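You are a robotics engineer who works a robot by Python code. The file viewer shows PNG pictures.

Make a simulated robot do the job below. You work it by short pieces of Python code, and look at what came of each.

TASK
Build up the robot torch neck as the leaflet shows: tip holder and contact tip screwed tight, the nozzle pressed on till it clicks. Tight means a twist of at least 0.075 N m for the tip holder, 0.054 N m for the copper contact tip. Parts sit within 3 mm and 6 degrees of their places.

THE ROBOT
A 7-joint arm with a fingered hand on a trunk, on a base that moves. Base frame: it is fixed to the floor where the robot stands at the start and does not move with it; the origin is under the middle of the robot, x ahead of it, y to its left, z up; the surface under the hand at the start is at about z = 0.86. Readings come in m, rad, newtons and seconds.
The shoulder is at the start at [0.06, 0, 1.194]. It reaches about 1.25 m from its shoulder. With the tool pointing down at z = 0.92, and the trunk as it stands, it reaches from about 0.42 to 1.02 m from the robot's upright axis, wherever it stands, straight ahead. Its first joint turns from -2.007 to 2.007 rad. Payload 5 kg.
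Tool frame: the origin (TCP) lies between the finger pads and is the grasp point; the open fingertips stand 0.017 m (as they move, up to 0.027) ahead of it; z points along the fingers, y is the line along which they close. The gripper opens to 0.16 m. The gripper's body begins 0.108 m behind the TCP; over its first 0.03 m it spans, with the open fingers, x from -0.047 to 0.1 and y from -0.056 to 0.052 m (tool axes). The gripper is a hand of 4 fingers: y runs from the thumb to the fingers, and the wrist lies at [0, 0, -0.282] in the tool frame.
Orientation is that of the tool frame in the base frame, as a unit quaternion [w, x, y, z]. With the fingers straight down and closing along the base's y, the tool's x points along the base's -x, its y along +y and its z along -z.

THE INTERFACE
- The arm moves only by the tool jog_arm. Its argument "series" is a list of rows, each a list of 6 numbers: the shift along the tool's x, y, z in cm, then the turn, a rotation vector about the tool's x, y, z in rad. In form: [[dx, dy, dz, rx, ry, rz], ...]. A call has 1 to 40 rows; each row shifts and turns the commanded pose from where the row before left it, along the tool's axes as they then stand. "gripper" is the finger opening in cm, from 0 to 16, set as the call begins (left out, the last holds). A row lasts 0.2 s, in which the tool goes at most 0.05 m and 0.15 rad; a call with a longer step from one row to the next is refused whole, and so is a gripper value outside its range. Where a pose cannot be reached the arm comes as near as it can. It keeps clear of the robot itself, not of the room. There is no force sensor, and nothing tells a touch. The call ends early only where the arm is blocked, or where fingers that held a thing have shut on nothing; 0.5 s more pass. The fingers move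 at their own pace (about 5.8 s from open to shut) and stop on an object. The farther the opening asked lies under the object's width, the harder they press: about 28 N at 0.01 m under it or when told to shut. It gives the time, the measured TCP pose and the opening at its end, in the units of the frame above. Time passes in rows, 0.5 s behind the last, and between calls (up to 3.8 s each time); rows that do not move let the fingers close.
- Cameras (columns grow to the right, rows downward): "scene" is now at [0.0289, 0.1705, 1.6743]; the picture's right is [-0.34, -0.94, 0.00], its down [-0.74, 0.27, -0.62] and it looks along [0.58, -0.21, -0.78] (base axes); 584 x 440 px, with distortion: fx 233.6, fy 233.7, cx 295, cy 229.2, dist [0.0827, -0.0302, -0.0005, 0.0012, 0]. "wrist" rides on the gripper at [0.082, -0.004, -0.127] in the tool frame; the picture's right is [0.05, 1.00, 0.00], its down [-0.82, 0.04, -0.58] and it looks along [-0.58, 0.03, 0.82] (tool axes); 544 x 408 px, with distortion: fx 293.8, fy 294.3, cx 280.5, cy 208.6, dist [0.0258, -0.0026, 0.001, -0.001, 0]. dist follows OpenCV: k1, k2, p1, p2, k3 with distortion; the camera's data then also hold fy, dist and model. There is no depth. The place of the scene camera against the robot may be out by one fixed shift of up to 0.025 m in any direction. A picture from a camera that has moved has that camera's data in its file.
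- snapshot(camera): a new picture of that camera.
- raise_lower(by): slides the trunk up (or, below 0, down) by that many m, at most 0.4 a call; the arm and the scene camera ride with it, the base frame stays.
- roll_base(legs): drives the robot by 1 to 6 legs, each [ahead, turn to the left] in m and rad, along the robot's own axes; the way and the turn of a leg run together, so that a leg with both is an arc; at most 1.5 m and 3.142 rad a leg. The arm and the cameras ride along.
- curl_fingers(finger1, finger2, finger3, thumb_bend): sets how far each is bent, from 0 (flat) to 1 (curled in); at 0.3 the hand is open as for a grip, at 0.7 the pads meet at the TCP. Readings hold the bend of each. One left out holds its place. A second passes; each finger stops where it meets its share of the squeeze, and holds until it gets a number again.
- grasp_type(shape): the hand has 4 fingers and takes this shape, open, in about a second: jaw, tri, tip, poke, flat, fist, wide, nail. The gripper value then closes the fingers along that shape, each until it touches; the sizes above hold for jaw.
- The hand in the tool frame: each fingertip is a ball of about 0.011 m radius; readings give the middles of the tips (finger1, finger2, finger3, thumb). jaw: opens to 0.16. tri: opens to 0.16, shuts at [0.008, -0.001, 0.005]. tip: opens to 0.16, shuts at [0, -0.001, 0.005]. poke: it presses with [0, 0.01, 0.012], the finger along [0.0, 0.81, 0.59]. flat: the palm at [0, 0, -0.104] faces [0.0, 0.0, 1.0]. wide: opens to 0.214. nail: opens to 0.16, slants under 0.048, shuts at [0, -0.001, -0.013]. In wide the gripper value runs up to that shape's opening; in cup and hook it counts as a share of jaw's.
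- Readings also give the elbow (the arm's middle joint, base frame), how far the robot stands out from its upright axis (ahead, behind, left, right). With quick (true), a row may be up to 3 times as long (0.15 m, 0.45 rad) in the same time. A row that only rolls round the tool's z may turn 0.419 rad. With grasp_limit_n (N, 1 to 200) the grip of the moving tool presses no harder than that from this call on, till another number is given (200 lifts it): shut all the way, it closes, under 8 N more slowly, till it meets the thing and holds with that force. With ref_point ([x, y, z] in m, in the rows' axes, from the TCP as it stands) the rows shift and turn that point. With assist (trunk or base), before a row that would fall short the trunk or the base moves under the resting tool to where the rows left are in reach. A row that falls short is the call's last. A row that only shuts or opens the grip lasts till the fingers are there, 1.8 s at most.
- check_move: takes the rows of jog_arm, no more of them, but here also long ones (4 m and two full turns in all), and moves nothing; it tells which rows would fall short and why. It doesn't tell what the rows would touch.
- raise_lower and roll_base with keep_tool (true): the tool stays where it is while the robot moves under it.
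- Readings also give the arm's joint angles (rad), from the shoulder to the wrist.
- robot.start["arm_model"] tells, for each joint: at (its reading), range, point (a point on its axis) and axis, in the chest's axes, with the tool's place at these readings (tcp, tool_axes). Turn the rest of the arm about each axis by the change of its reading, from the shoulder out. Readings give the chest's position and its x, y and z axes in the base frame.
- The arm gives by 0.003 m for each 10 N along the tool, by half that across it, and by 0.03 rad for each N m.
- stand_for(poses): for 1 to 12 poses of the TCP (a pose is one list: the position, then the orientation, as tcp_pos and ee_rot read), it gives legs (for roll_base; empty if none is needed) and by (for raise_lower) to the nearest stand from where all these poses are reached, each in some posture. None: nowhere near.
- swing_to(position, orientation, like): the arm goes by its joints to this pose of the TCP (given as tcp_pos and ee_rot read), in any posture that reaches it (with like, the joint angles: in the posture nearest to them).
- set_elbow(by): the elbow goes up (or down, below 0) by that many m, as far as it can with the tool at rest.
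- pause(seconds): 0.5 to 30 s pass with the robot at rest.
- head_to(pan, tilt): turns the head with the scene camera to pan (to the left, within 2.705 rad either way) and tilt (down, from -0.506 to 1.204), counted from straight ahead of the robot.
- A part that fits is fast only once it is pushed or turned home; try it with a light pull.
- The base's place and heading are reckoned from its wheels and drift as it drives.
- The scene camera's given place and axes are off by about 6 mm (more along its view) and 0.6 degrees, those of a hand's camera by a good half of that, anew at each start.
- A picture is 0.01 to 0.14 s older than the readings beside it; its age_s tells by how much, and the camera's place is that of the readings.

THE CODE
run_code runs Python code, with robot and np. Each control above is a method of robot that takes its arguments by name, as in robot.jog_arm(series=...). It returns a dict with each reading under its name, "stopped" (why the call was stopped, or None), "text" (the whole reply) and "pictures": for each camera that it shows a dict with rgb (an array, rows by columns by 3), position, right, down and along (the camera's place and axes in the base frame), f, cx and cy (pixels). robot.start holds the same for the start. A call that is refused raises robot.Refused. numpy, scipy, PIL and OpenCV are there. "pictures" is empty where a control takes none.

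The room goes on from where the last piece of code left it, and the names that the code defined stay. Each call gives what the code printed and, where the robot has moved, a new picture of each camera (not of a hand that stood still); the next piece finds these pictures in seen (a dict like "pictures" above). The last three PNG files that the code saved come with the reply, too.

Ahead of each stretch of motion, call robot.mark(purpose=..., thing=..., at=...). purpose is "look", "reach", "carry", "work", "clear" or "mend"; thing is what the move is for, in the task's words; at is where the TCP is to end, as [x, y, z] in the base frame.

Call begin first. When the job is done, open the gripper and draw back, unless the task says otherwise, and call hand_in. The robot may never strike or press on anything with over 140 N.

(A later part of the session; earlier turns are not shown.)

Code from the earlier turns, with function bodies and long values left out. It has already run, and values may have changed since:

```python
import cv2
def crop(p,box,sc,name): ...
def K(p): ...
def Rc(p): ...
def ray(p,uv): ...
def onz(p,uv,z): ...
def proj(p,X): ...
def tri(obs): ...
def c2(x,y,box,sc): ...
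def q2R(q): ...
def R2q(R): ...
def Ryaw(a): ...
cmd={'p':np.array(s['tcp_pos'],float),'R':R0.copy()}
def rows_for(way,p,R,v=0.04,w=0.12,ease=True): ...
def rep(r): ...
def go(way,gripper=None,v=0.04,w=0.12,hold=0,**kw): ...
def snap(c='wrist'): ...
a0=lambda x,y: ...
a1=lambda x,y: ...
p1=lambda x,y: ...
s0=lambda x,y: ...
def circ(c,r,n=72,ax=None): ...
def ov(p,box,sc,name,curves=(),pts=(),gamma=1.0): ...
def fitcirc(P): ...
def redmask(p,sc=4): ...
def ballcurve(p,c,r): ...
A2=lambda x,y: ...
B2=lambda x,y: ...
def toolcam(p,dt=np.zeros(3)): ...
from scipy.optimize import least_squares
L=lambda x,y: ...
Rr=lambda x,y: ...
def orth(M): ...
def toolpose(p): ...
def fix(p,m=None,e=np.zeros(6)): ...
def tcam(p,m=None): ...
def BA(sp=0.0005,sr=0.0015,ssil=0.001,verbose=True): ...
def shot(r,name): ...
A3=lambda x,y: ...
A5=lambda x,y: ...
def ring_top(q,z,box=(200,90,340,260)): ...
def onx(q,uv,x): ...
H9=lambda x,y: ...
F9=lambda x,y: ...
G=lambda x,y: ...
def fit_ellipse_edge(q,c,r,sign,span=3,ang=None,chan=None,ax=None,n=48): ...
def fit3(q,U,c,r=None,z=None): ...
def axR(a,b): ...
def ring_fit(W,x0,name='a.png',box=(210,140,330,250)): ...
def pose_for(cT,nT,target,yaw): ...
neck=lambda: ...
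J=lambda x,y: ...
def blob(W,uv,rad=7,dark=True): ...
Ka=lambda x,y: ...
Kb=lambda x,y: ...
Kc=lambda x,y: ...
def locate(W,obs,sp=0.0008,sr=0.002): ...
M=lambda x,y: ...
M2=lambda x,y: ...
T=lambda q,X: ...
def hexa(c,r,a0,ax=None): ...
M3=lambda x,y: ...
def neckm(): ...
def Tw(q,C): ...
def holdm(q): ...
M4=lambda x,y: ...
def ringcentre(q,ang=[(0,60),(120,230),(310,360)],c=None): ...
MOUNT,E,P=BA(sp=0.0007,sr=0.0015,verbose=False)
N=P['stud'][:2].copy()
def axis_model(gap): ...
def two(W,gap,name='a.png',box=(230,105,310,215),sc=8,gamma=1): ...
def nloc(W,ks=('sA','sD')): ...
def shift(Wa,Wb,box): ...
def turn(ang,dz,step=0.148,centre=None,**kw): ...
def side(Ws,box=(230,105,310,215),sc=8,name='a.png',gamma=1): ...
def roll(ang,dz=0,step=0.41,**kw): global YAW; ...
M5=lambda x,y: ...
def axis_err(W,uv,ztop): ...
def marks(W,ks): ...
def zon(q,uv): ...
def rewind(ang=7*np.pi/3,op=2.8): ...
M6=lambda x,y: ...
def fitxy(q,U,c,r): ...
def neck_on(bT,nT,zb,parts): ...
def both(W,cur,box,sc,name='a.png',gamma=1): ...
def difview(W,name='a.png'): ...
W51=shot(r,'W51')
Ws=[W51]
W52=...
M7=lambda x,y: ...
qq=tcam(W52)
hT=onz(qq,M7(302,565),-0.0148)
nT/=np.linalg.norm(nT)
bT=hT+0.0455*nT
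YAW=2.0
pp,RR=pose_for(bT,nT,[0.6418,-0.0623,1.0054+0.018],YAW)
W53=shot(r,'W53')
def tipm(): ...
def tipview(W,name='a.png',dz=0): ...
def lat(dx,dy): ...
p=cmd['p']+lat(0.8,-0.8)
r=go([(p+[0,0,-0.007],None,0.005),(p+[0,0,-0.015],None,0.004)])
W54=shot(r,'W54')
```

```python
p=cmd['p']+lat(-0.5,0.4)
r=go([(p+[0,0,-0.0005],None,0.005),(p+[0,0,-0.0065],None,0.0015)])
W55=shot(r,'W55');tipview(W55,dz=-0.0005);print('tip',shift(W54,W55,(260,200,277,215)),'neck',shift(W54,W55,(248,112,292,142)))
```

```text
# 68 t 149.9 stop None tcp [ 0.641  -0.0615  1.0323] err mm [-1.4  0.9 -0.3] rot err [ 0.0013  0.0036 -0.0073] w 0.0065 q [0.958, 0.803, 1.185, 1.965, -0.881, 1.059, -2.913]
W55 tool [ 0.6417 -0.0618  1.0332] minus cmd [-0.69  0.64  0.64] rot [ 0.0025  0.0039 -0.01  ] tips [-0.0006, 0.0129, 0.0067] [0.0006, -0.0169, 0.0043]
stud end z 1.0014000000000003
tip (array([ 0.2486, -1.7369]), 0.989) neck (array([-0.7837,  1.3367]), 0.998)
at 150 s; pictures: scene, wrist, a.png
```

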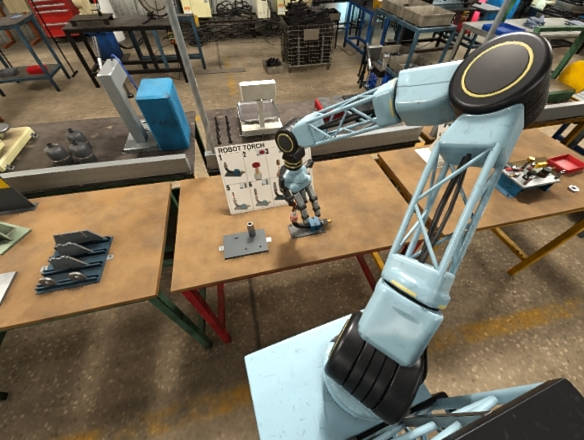

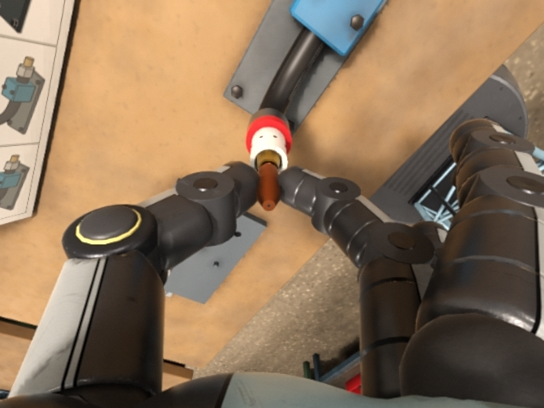

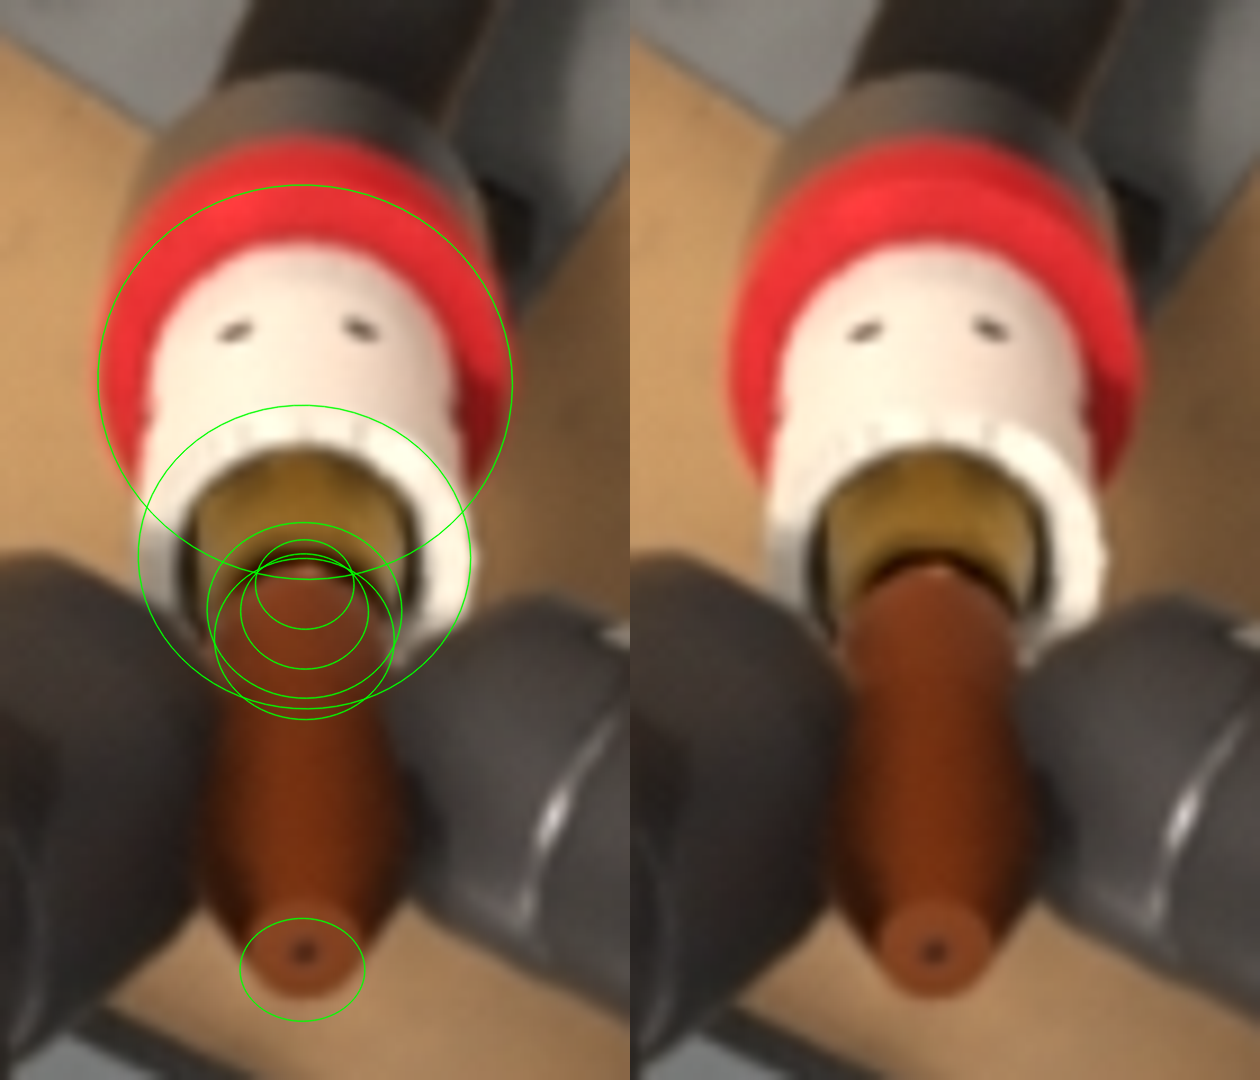

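```python
def track(Wa,Wb,uv,h=8):
    b=(int(uv[0])-h,int(uv[1])-h,int(uv[0])+h+1,int(uv[1])+h+1);return shift(Wa,Wb,b)
def relpose(Wa,Wb,pts):
    qa=fix(Wa);U=[];X=[]
    for Xw in pts:
        u=proj(qa,Xw)
        try: sft,cc=track(Wa,Wb,u)
        except Exception as e: continue
        if cc>0.95: U.append(u+sft);X.append(Xw)
    f=lambda e:np.r_[((proj(fix(Wa,MOUNT,e),X)-U)/0.1).ravel(),e[3:]/0.002]
    so=least_squares(f,np.zeros(6),x_scale=1e-3,loss='soft_l1');print(len(X),'pts; move in tool mm',np.round(qa['R'].T@so.x[:3]*1e3,2),'rot',so.x[3:],'res',np.round(np.abs(so.fun[:-3]).max()*.1,2));return so.x
q=fix(W54)
LM=[P['sA'],P['sD'],P['c4'],P['c3'],P['peg'],onz(q,(225,93),0.866),onz(q,(342,57),0.905),onz(q,(261.7,135),0.983),onz(q,(275.3,134.7),0.983),onz(q,(39,213),0.86)]
relpose(W54,W55,LM)
Wav=dict(W55);Wav['rgb']=np.mean([snap()['rgb'] for _ in range(6)],0).astype(np.uint8)
side([W54,Wav],box=(250,143,290,215),sc=15,gamma=0.6)
```

```text
9 pts; move in tool mm [-1.13  0.31  5.69] rot [-0.0001  0.0013 -0.0001] res 0.15
at 150 s; pictures: a.png
```

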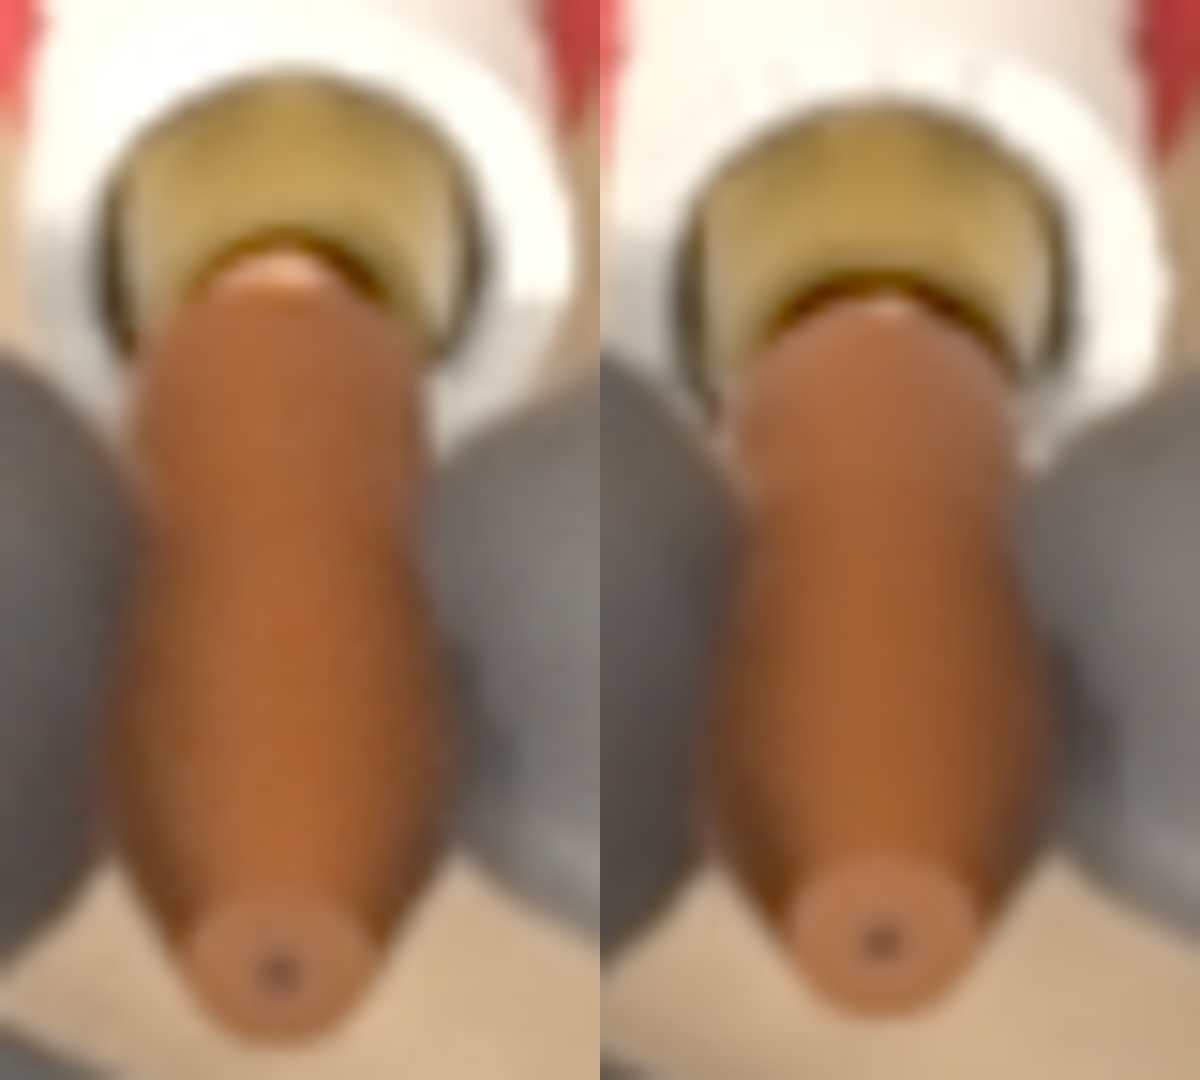

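```python
piv=hT+0.0203*nT;pw=cmd['p']+cmd['R']@piv
qq=tcam(W55);hT=onz(qq,c2(281,943,(250,143),15),-0.0148);nT=(piv-hT)/np.linalg.norm(piv-hT);bT=hT+0.0455*nT;print(hT,nT,bT)
pp,RR=pose_for(piv,nT,pw+lat(0.2,0),YAW)
r=go([(pp,RR,0.01,0.02),(pp+[0,0,-0.0012],None,0.001)])
W56=shot(r,'W56');tipview(W56,dz=0);print('tip',shift(W55,W56,(260,198,277,213)))
```

```text
[ 0.001   0.0006 -0.0148] [-0.0542 -0.0328  0.998 ] [-0.0014 -0.0009  0.0306]
# 69 t 151.0 stop None tcp [ 0.6414 -0.0607  1.0308] err mm [-1.   1.6 -0.6] rot err [ 0.0035 -0.0001 -0.0045] w 0.0064 q [0.934, 0.777, 1.166, 1.986, -0.92, 1.045, -2.875]
W56 tool [ 0.6412 -0.062   1.0319] minus cmd [-1.14  0.33  0.51] rot [ 0.0028  0.002  -0.0027] tips [-0.0006, 0.0129, 0.0067] [0.0006, -0.0169, 0.0043]
stud end z 1.000731709317042
tip (array([0.1053, 1.7882]), 0.98)
at 151 s; pictures: scene, wrist, a.png
```

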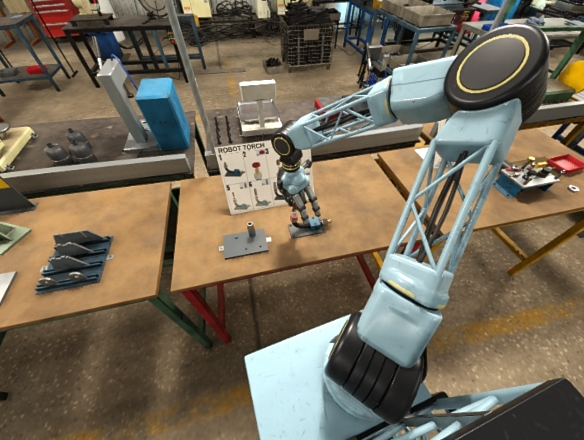

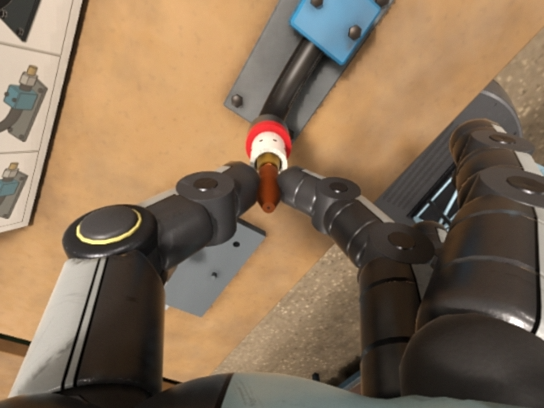

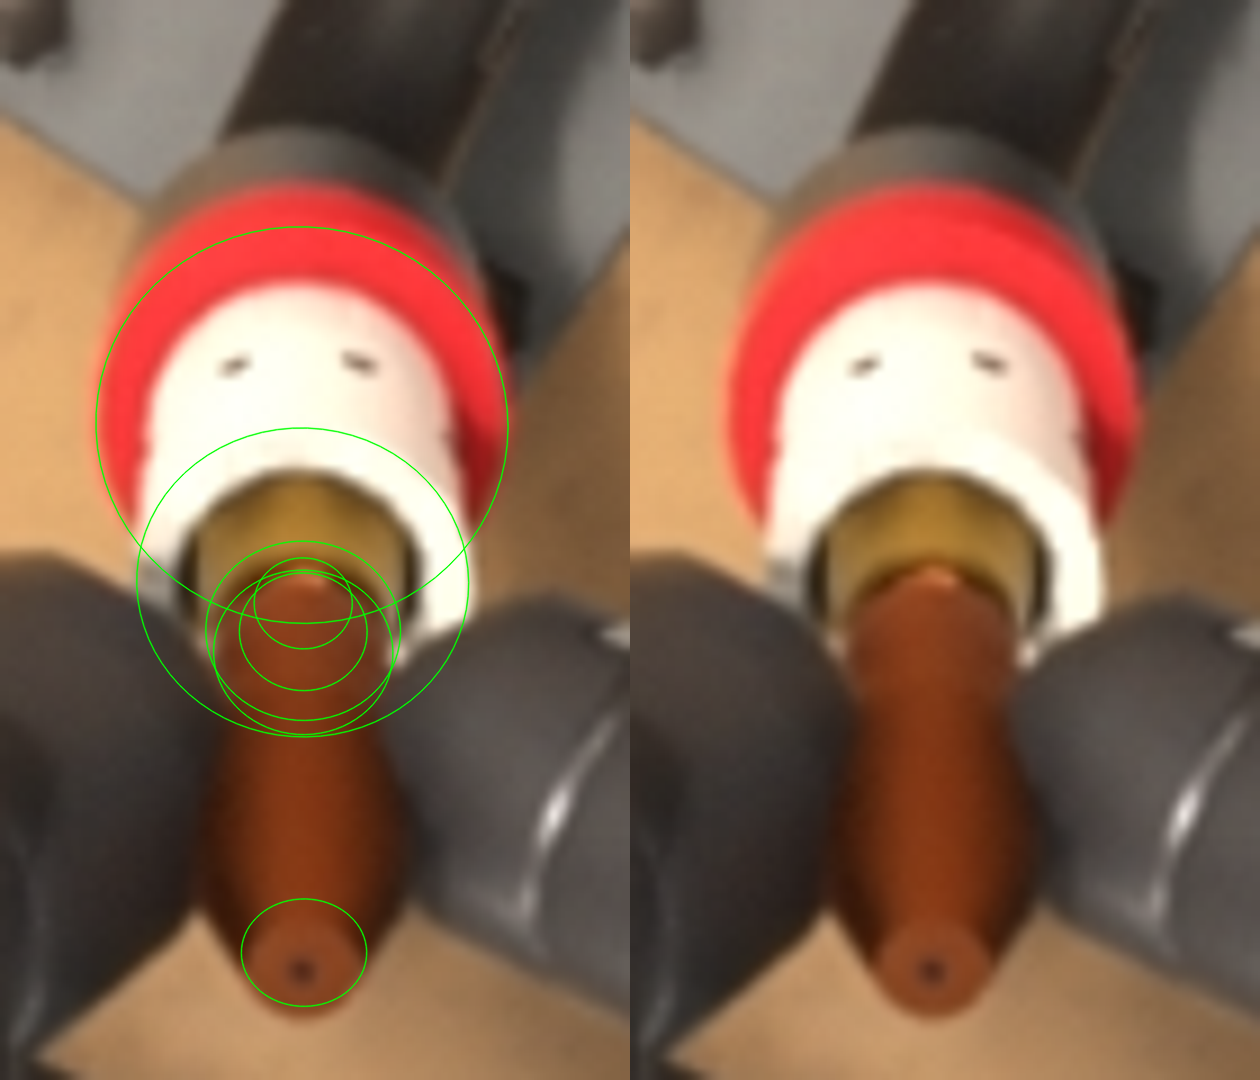

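```python
robot.mark(purpose='work',thing='copper contact tip',at=[0.6424,-0.062,1.027])
r=turn(-2.0,-0.0006);YAW-=2.0
W57=shot(r,'W57');tipview(W57)
```

```text
# 70 t 154.1 stop None tcp [ 0.6419 -0.0622  1.0308] err mm [-0.7  0.5  0. ] rot err [ 0.0032 -0.0063 -0.0002] w 0.0063 q [0.723, 0.579, 0.775, 1.948, -0.48, 0.867, -1.262]
W57 tool [ 0.6432 -0.0621  1.0317] minus cmd [0.62 0.6  0.94] rot [ 0.0004 -0.0077 -0.0023] tips [-0.0006, 0.0129, 0.0067] [-0.0001, -0.0154, 0.0035]
stud end z 1.000131709317042
at 154 s; pictures: scene, wrist, a.png
```

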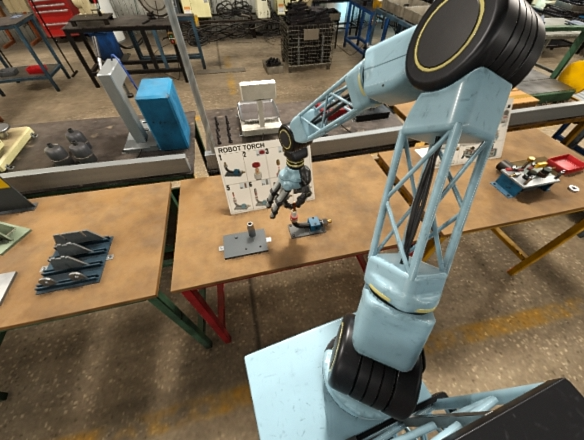

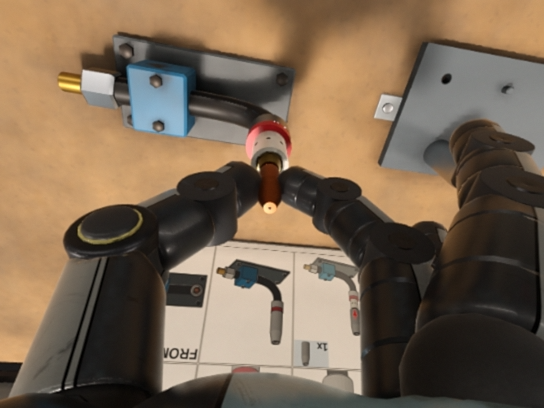

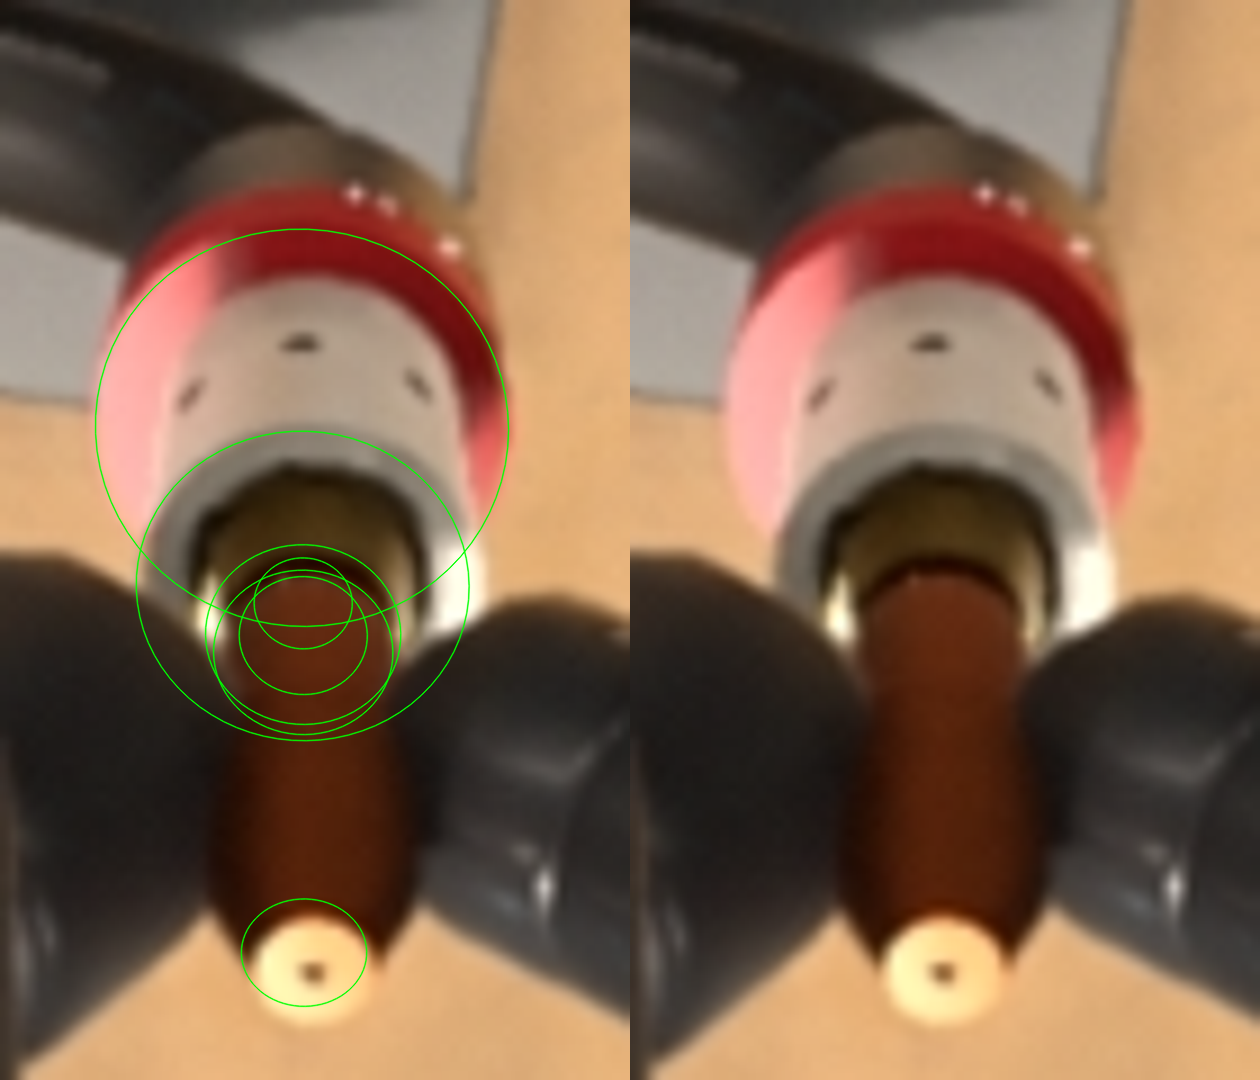

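```python
a=-(2*np.pi-2.0);r=turn(a,-0.0008);YAW+=a
W58=shot(r,'W58');side([W56,W58],box=(235,100,305,220),sc=9)
def adv(Wa,Wb,ub=(260,199,278,215)):
    t,c1=shift(Wa,Wb,ub);n,c2_=shift(Wa,Wb,(253,134,285,157));print('tip',t,c1,'diffuser',n,c2_,'advance mm ~',round((n[1]*1.45-t[1])/1.2,2))
adv(W56,W58)
```

```text
# 71 t 160.2 stop None tcp [ 0.6414 -0.0607  1.0308] err mm [-1.   1.6  0.8] rot err [ 0.0007 -0.0009 -0.0116] w 0.0064 q [-0.19, 0.45, -0.325, 1.99, 0.119, 0.726, 2.529]
W58 tool [ 0.6412 -0.0612  1.0313] minus cmd [-1.13  1.11  1.3 ] rot [ 0.005  -0.0019 -0.0103] tips [0.0003, 0.0121, 0.0059] [0.0, -0.0173, 0.0039]
tip [-1.0172 -0.2892] 0.995 diffuser [-0.4058  0.747 ] 0.99 advance mm ~ 1.14
at 160 s; pictures: scene, wrist, a.png
```

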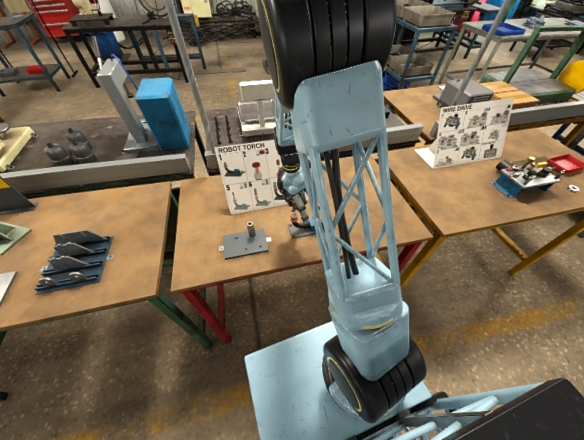

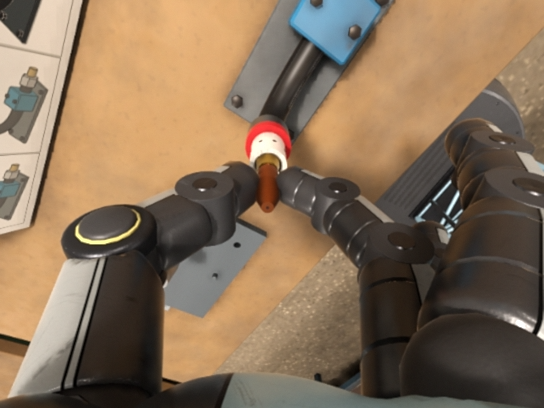

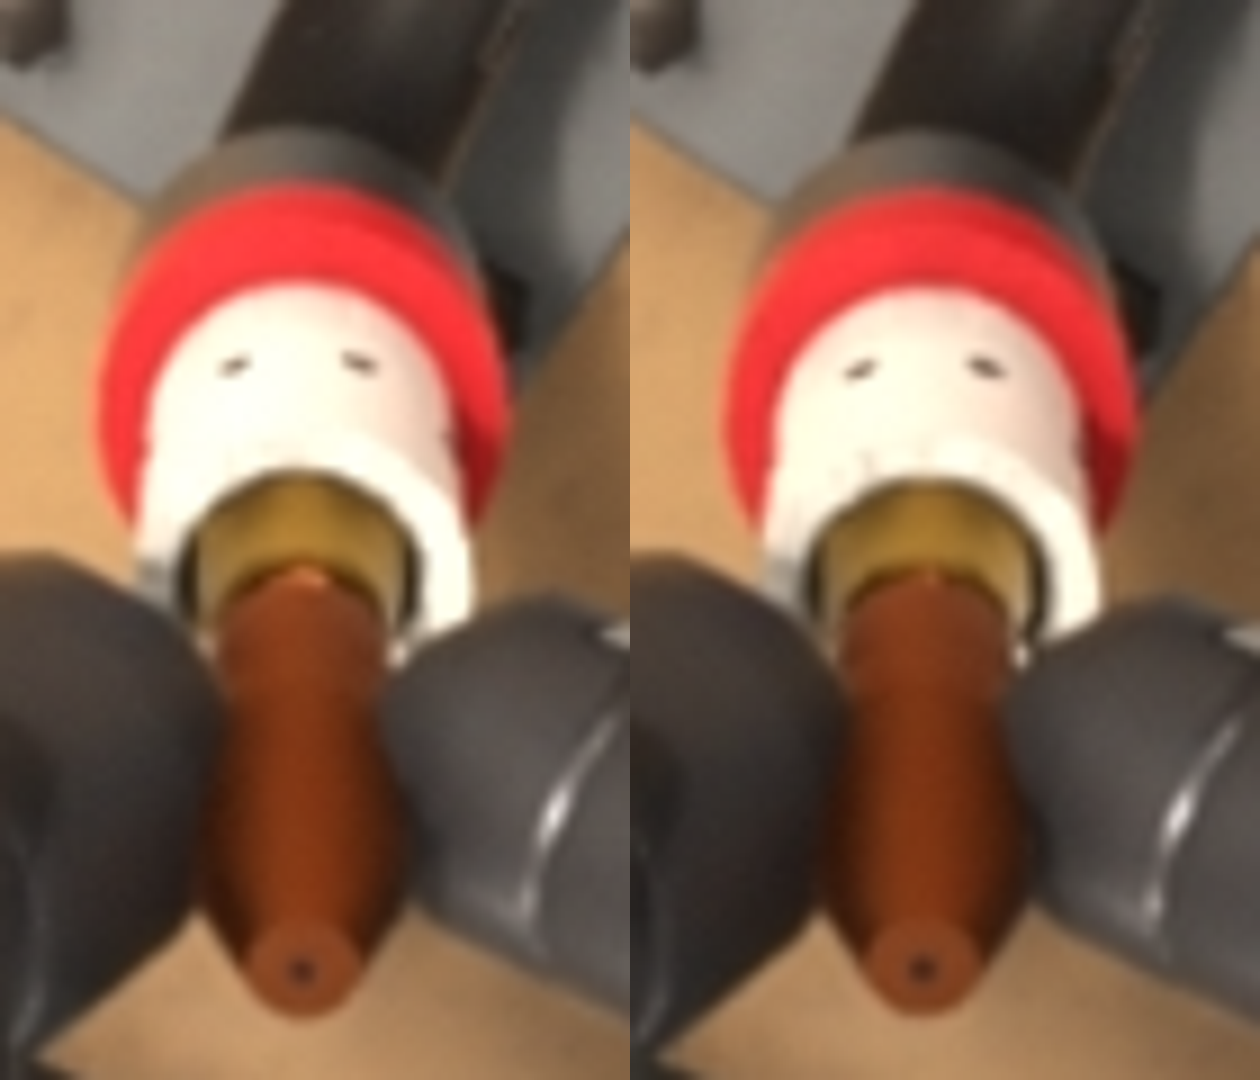

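```python
r=turn(-np.pi/3,0.0);YAW-=np.pi/3
print((cmd['p']+cmd['R']@bT),YAW)
AX=np.array([0.6426,-0.0622])
r=go([],gripper=2.6,hold=1)
r=go([([*AX,1.0305],Ryaw(YAW+0.12))],w=0.149);YAW+=0.12
W59=shot(r,'W59')
r=roll(-(2.0-YAW));W60=shot(r,'W60');print(YAW)
side([W59,W60],box=(235,110,305,225),sc=9,gamma=0.8)
```

```text
# 72 t 162.2 stop None tcp [ 0.6415 -0.0589  1.0297] err mm [-1.1  3.6 -0.3] rot err [ 0.0001 -0.0013 -0.0094] w 0.0065 q [-0.721, 0.757, -1.103, 1.948, 0.761, 1.007, 3.019]
[ 0.6424 -0.0626  0.9993] -5.330382858376184
# 73 t 163.9 stop None tcp [ 0.6416 -0.062   1.031 ] err mm [-1.   0.5  1. ] rot err [ 0.002  -0.0004 -0.0059] w 0.0264 q [-0.719, 0.757, -1.105, 1.946, 0.757, 1.009, 3.014]
# 74 t 164.6 stop None tcp [ 0.6417 -0.0615  1.033 ] err mm [-0.9  0.7  2.5] rot err [-0.0024 -0.0038 -0.005 ] w 0.0264 q [-0.737, 0.74, -1.127, 1.991, 0.834, 0.963, 2.829]
W59 tool [ 0.6421 -0.0603  1.0314] minus cmd [-0.53  1.94  0.92] rot [-0.0018 -0.0042 -0.0081] tips [-0.0002, 0.0232, 0.0051] [0.0003, -0.0248, 0.0041]
# 75 t 169.8 stop None tcp [ 0.6416 -0.0618  1.0325] err mm [-1.   0.4  2. ] rot err [ 0.0006 -0.0028 -0.0061] w 0.0264 q [0.904, 0.689, 1.051, 1.988, -0.763, 0.923, -3.014]
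W60 tool [ 0.6416 -0.0619  1.0319] minus cmd [-1.04  0.31  1.4 ] rot [ 0.0026  0.0004 -0.0064] tips [-0.0002, 0.0232, 0.0051] [0.0003, -0.0248, 0.0041]
2.0
at 170 s; pictures: scene, wrist, a.png
```

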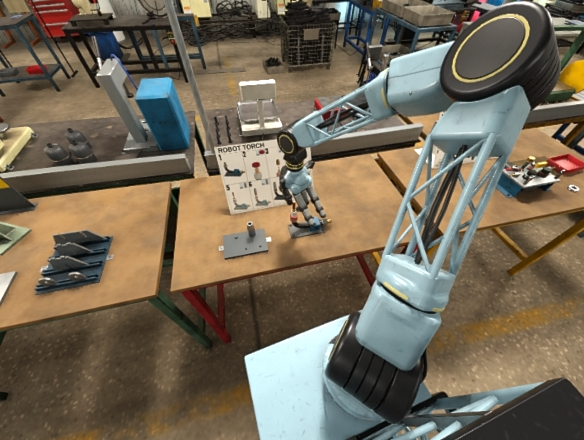

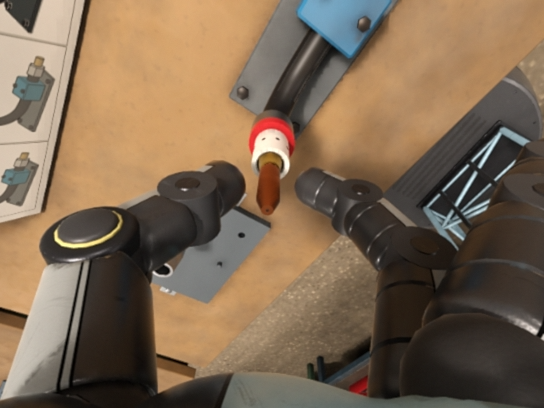

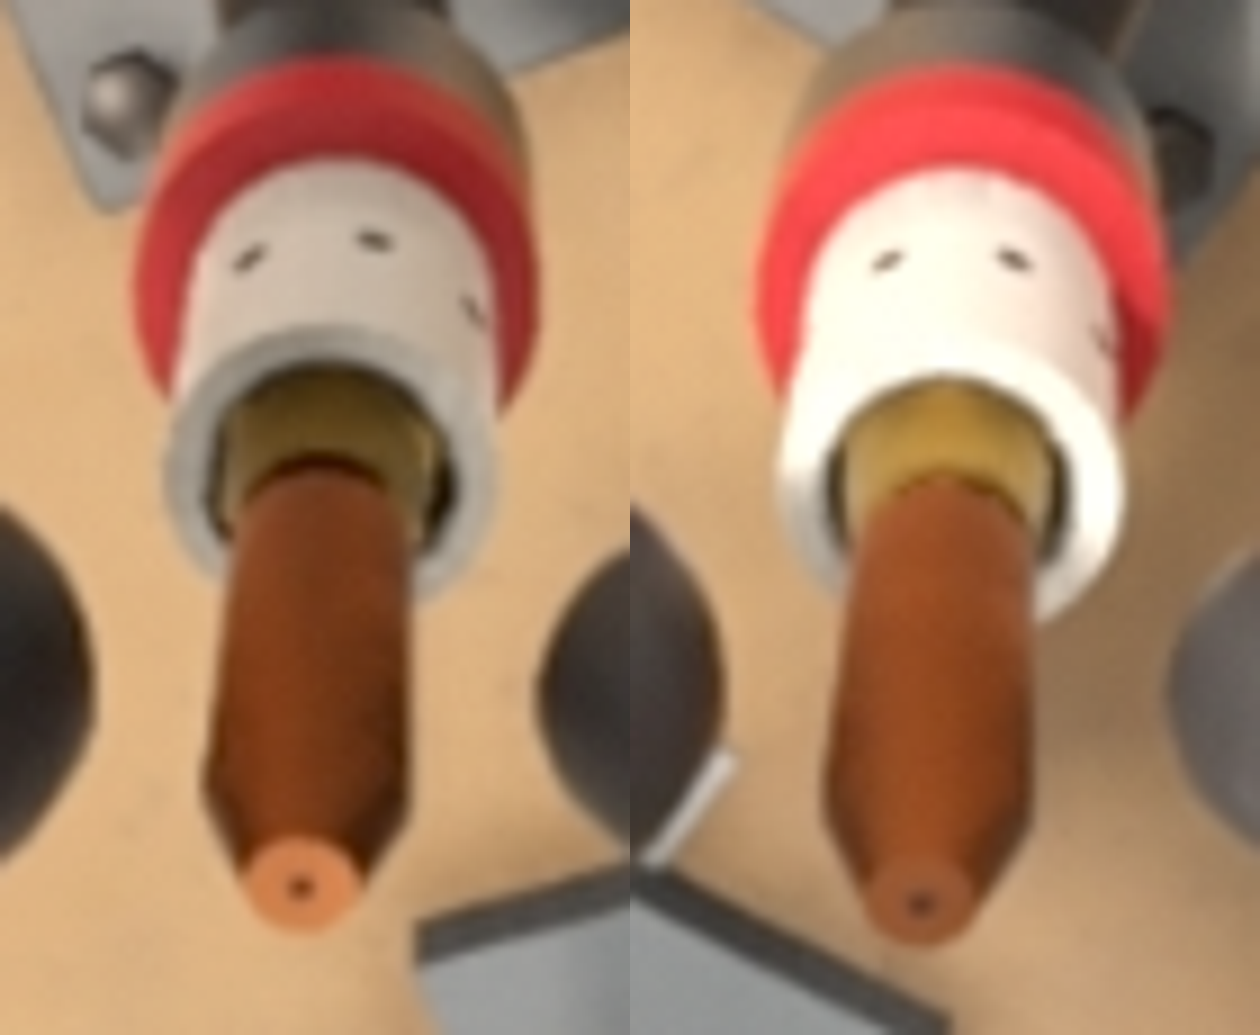

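```python
def tipstate(W,verbose=True):
    q=fix(W);z=0.5*(q['t'][2]+W['r']['tcp_pos'][2]);q=fix(W,MOUNT,np.array([0,0,z-q['t'][2],0,0,0]))
    c=np.array([*N,0.998])
    for sp in (3.5,2):
        U=fit_ellipse_edge(q,c,0.0085,1,sp,[(175,360),(0,5)],[0,0,1]);c,sd=fitxy(q,U,c,0.0085)
    g=cv2.GaussianBlur(W['rgb'][...,0].astype(np.float32),(0,0),1.0);lap=cv2.Laplacian(g,cv2.CV_32F)/(g+20)
    u0=proj(q,[c[0],c[1],1.045]);x0,y0=int(round(u0[0])),int(round(u0[1]))
    dog=(cv2.GaussianBlur(g,(0,0),1.5)-g)
    sub=cv2.resize(dog[y0-6:y0+7,x0-6:x0+7],None,fx=20,fy=20,interpolation=cv2.INTER_CUBIC);sub[:55]=-99;sub[-55:]=-99;sub[:,:80]=-99;sub[:,-80:]=-99
    j,i=np.unravel_index(sub.argmax(),sub.shape);u=(x0-6+(i+.5)/20-.5,y0-6+(j+.5)/20-.5)
    d=ray(q,u);s_=((c[:2]-q['position'][:2])@d[:2])/(d[:2]@d[:2]);X=q['position']+s_*d
    print('diffuser axis in tool mm',np.round(T(q,c)*1e3,2),sd,'top px',np.round(u,2),'top z',round(X[2],5),'top in tool',np.round(T(q,X)*1e3,2));return X[2],T(q,X),T(q,c)
for W in (W56,W57,W58,W59,W60): tipstate(W)
```

```text
diffuser axis in tool mm [-1.63 -1.17 33.29] 0.091 top px [268.08 207.48] top z 1.04777 top in tool [  0.91   0.56 -16.39]
diffuser axis in tool mm [-1.09 -0.42 33.25] 0.21 top px [269.32 207.62] top z 1.04829 top in tool [  1.24   1.15 -16.96]
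diffuser axis in tool mm [-1.95 -1.33 32.96] 0.112 top px [267.08 207.28] top z 1.04672 top in tool [  0.5    0.07 -15.67]
diffuser axis in tool mm [-0.37  0.85 34.21] 0.115 top px [267.92 208.22] top z 1.04735 top in tool [ -0.39   0.47 -15.14]
diffuser axis in tool mm [-1.48  0.02 34.21] 0.071 top px [266.88 210.08] top z 1.04718 top in tool [ -1.6   -0.01 -14.98]
at 170 s; pictures: none, as the robot has not moved
```

```python
r=go([(cmd['p']+[-0.0004,0.0009,-0.001],None)],gripper=0,hold=3,grasp_limit_n=9)
W61=shot(r,'W61');tipstate(W61)
r=roll(7*np.pi/3,dz=-0.001,step=0.33);W62=shot(r,'W62');tipstate(W62)
side([W61,W62],box=(235,110,305,225),sc=9,gamma=0.8)
```

```text
# 76 t 171.1 stop None tcp [ 0.6415 -0.0623  1.0309] err mm [-0.7 -1.   1.4] rot err [ 0.0006 -0.0028 -0.0061] w 0.0086 q [0.918, 0.709, 1.079, 1.99, -0.791, 0.939, -2.988]
W61 tool [ 0.6411 -0.0615  1.0302] minus cmd [-1.14 -0.18  0.71] rot [ 0.0032 -0.0007 -0.0072] tips [0.0002, 0.014, 0.0062] [0.0003, -0.0183, 0.0037]
diffuser axis in tool mm [ 0.22 -0.08 32.55] 0.113 top px [266.73 208.22] top z 1.04642 top in tool [  0.09  -0.08 -15.87]
# 77 t 177.0 stop None tcp [ 0.6416 -0.0601  1.0287] err mm [-0.6  1.2  0.2] rot err [ 0.0054 -0.0017 -0.0103] w 0.0086 q [-0.681, 0.682, -1.035, 1.99, 0.757, 0.916, 3.014]
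W62 tool [ 0.6416 -0.0603  1.0284] minus cmd [-0.62  0.98 -0.05] rot [ 0.0051 -0.0021 -0.012 ] tips [-0.0002, 0.0134, 0.0062] [-0.0003, -0.0162, 0.0041]
diffuser axis in tool mm [ 2.38 -1.13 30.56] 0.561 top px [267.48 208.72] top z 1.04768 top in tool [  2.08   0.34 -19.12]
at 177 s; pictures: scene, wrist, a.png
```

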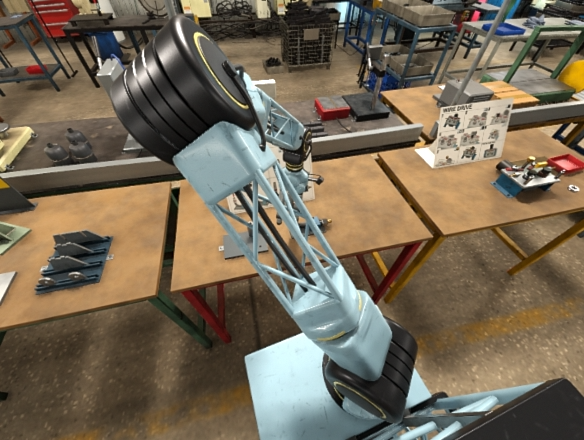

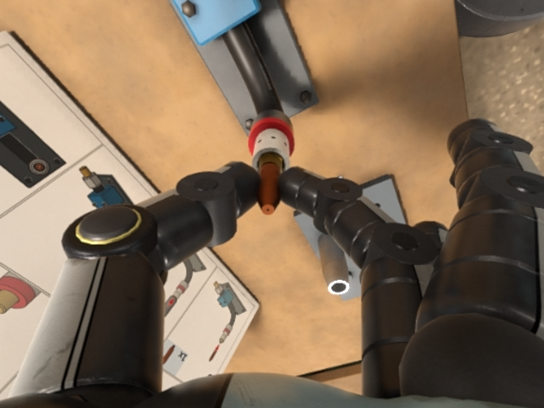

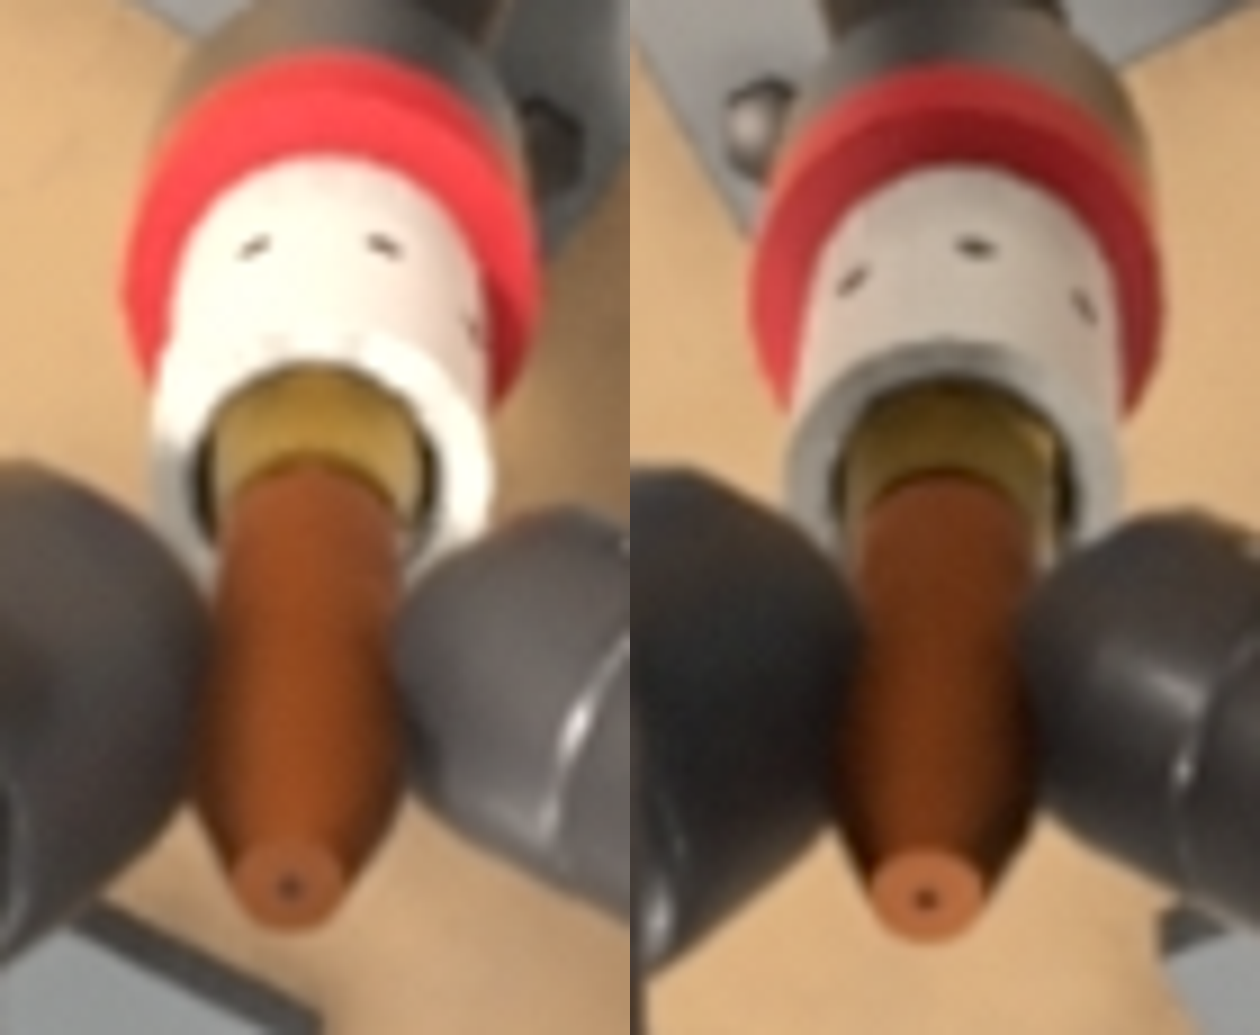

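```python
def dot(W,u0,h=3):
    g=cv2.GaussianBlur(W['rgb'][...,0].astype(np.float32),(0,0),1.0);dog=cv2.GaussianBlur(g,(0,0),1.5)-g
    x0,y0=int(round(u0[0])),int(round(u0[1]));sub=cv2.resize(dog[y0-6:y0+7,x0-6:x0+7],None,fx=20,fy=20,interpolation=cv2.INTER_LANCZOS4)
    m=int((6.5-h)*20);sub[:m]=-99;sub[-m:]=-99;sub[:,:m]=-99;sub[:,-m:]=-99
    j,i=np.unravel_index(sub.argmax(),sub.shape);return np.array([x0-6+(i+.5)/20-.5,y0-6+(j+.5)/20-.5])
M8=lambda x,y:c2(x,y,(235,110),9)
def camz(W):
    q=fix(W);return np.array([0,0,0.5*(W['r']['tcp_pos'][2]-q['t'][2]),0,0,0])
REF={}
for nm,W,us in (('end',W59,[(250,258),(375,240)]),('start',W60,[(258,261),(384,259)])):
    e=camz(W);q=fix(W,MOUNT,e);off=Tw(q,tipstate(W)[2])-[*N,0.998];e[:2]-=off[:2];q=fix(W,MOUNT,e)
    REF[nm]=[onz(q,dot(W,M8(*u)),0.983) for u in us]
def tip2(W,nm):
    e=camz(W);q=fix(W,MOUNT,e)
    offs=[onz(q,dot(W,proj(q,X),4.5),0.983)-X for X in REF[nm]];e[:2]-=np.mean(offs,0)[:2];q=fix(W,MOUNT,e)
    u=dot(W,proj(q,[*N,1.045]),3.5);X=zon(q,u);print('top z %.5f'%X[2],'in tool',np.round(T(q,X)*1e3,2),'dots agree',np.round((offs[0]-offs[1])[:2]*1e3,2),'tcp z %.4f'%q['t'][2]);return X[2],T(q,X)
for W,nm in ((W59,'end'),(W62,'end'),(W56,'start'),(W58,'start'),(W60,'start'),(W61,'start')): tip2(W,nm)
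```

```text
diffuser axis in tool mm [-0.37  0.85 34.21] 0.115 top px [267.92 208.22] top z 1.04735 top in tool [ -0.39   0.47 -15.14]
diffuser axis in tool mm [-1.48  0.02 34.21] 0.071 top px [266.88 210.08] top z 1.04718 top in tool [ -1.6   -0.01 -14.98]
top z 1.04731 in tool [ -0.39   0.5  -15.1 ] dots agree [0. 0.] tcp z 1.0322
top z 1.04526 in tool [ -0.07   0.28 -16.69] dots agree [-0.05 -0.02] tcp z 1.0286
top z 1.04772 in tool [  0.87   0.55 -16.34] dots agree [-0.05 -0.05] tcp z 1.0313
top z 1.04690 in tool [  0.63   0.05 -15.85] dots agree [-0.06 -0.04] tcp z 1.0310
top z 1.04714 in tool [ -1.6    0.02 -14.93] dots agree [0. 0.] tcp z 1.0322
top z 1.04636 in tool [  0.05  -0.06 -15.81] dots agree [0.02 0.  ] tcp z 1.0306
at 177 s; pictures: none, as the robot has not moved
```

```python
r=rewind(op=2.6);W63=shot(r,'W63');z,tt=tip2(W63,'start')
corr=lat(np.clip(tt[0]*1e3*0.6,-1,1),0) if abs(tt[0])>0.0007 else np.zeros(3)
r=go([(cmd['p']+corr+[0,0,-0.0005],None)],gripper=0,hold=3,grasp_limit_n=9)
W64=shot(r,'W64');tip2(W64,'start')
r=roll(7*np.pi/3,dz=-0.0007,step=0.33);W65=shot(r,'W65');tip2(W65,'end')
side([W62,W65],box=(235,110,305,225),sc=9,gamma=0.8)
```

```text
# 78 t 178.7 stop None tcp [ 0.6418 -0.0614  1.0292] err mm [-0.4 -0.1  0.7] rot err [ 0.0027 -0.0009 -0.0076] w 0.027 q [-0.682, 0.681, -1.035, 1.988, 0.754, 0.916, 3.014]
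# 79 t 184.1 stop None tcp [ 0.6416 -0.0613  1.0296] err mm [-0.6  0.   1.1] rot err [-0.0017  0.0011 -0.0089] w 0.0271 q [0.897, 0.686, 1.042, 1.988, -0.757, 0.92, -3.016]
W63 tool [ 0.6399 -0.0613  1.0303] minus cmd [-2.28 -0.01  1.76] rot [ 0.0007  0.0003 -0.0069] tips [0.0007, 0.0228, 0.006] [0.0003, -0.0257, 0.0039]
top z 1.04515 in tool [ -0.15   0.21 -15.22] dots agree [-0.01 -0.05] tcp z 1.0299
# 80 t 186.6 stop None tcp [ 0.6415 -0.0616  1.029 ] err mm [-0.7 -0.3  1. ] rot err [-0.0017  0.0011 -0.0089] w 0.0082 q [0.911, 0.703, 1.068, 1.988, -0.782, 0.935, -2.993]
W64 tool [ 0.6413 -0.061   1.0293] minus cmd [-0.87  0.31  1.31] rot [ 0.0008  0.0042 -0.0071] tips [-0.0003, 0.0131, 0.0065] [-0.0004, -0.0175, 0.0036]
top z 1.04494 in tool [ -0.15   0.37 -15.78] dots agree [ 0.05 -0.04] tcp z 1.0292
# 81 t 192.5 stop None tcp [ 0.6427 -0.0602  1.0282] err mm [0.5 1.1 0.9] rot err [ 0.0036 -0.0026 -0.0103] w 0.0077 q [-0.679, 0.679, -1.028, 1.991, 0.756, 0.911, 3.014]
W65 tool [ 0.6417 -0.0612  1.028 ] minus cmd [-0.46  0.06  0.72] rot [ 0.004  -0.0033 -0.0092] tips [-0.0003, 0.0131, 0.0065] [-0.0004, -0.0175, 0.0036]
top z 1.04419 in tool [ -0.31  -0.04 -16.08] dots agree [-0.2   0.07] tcp z 1.0281
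at 193 s; pictures: scene, wrist, a.png
```

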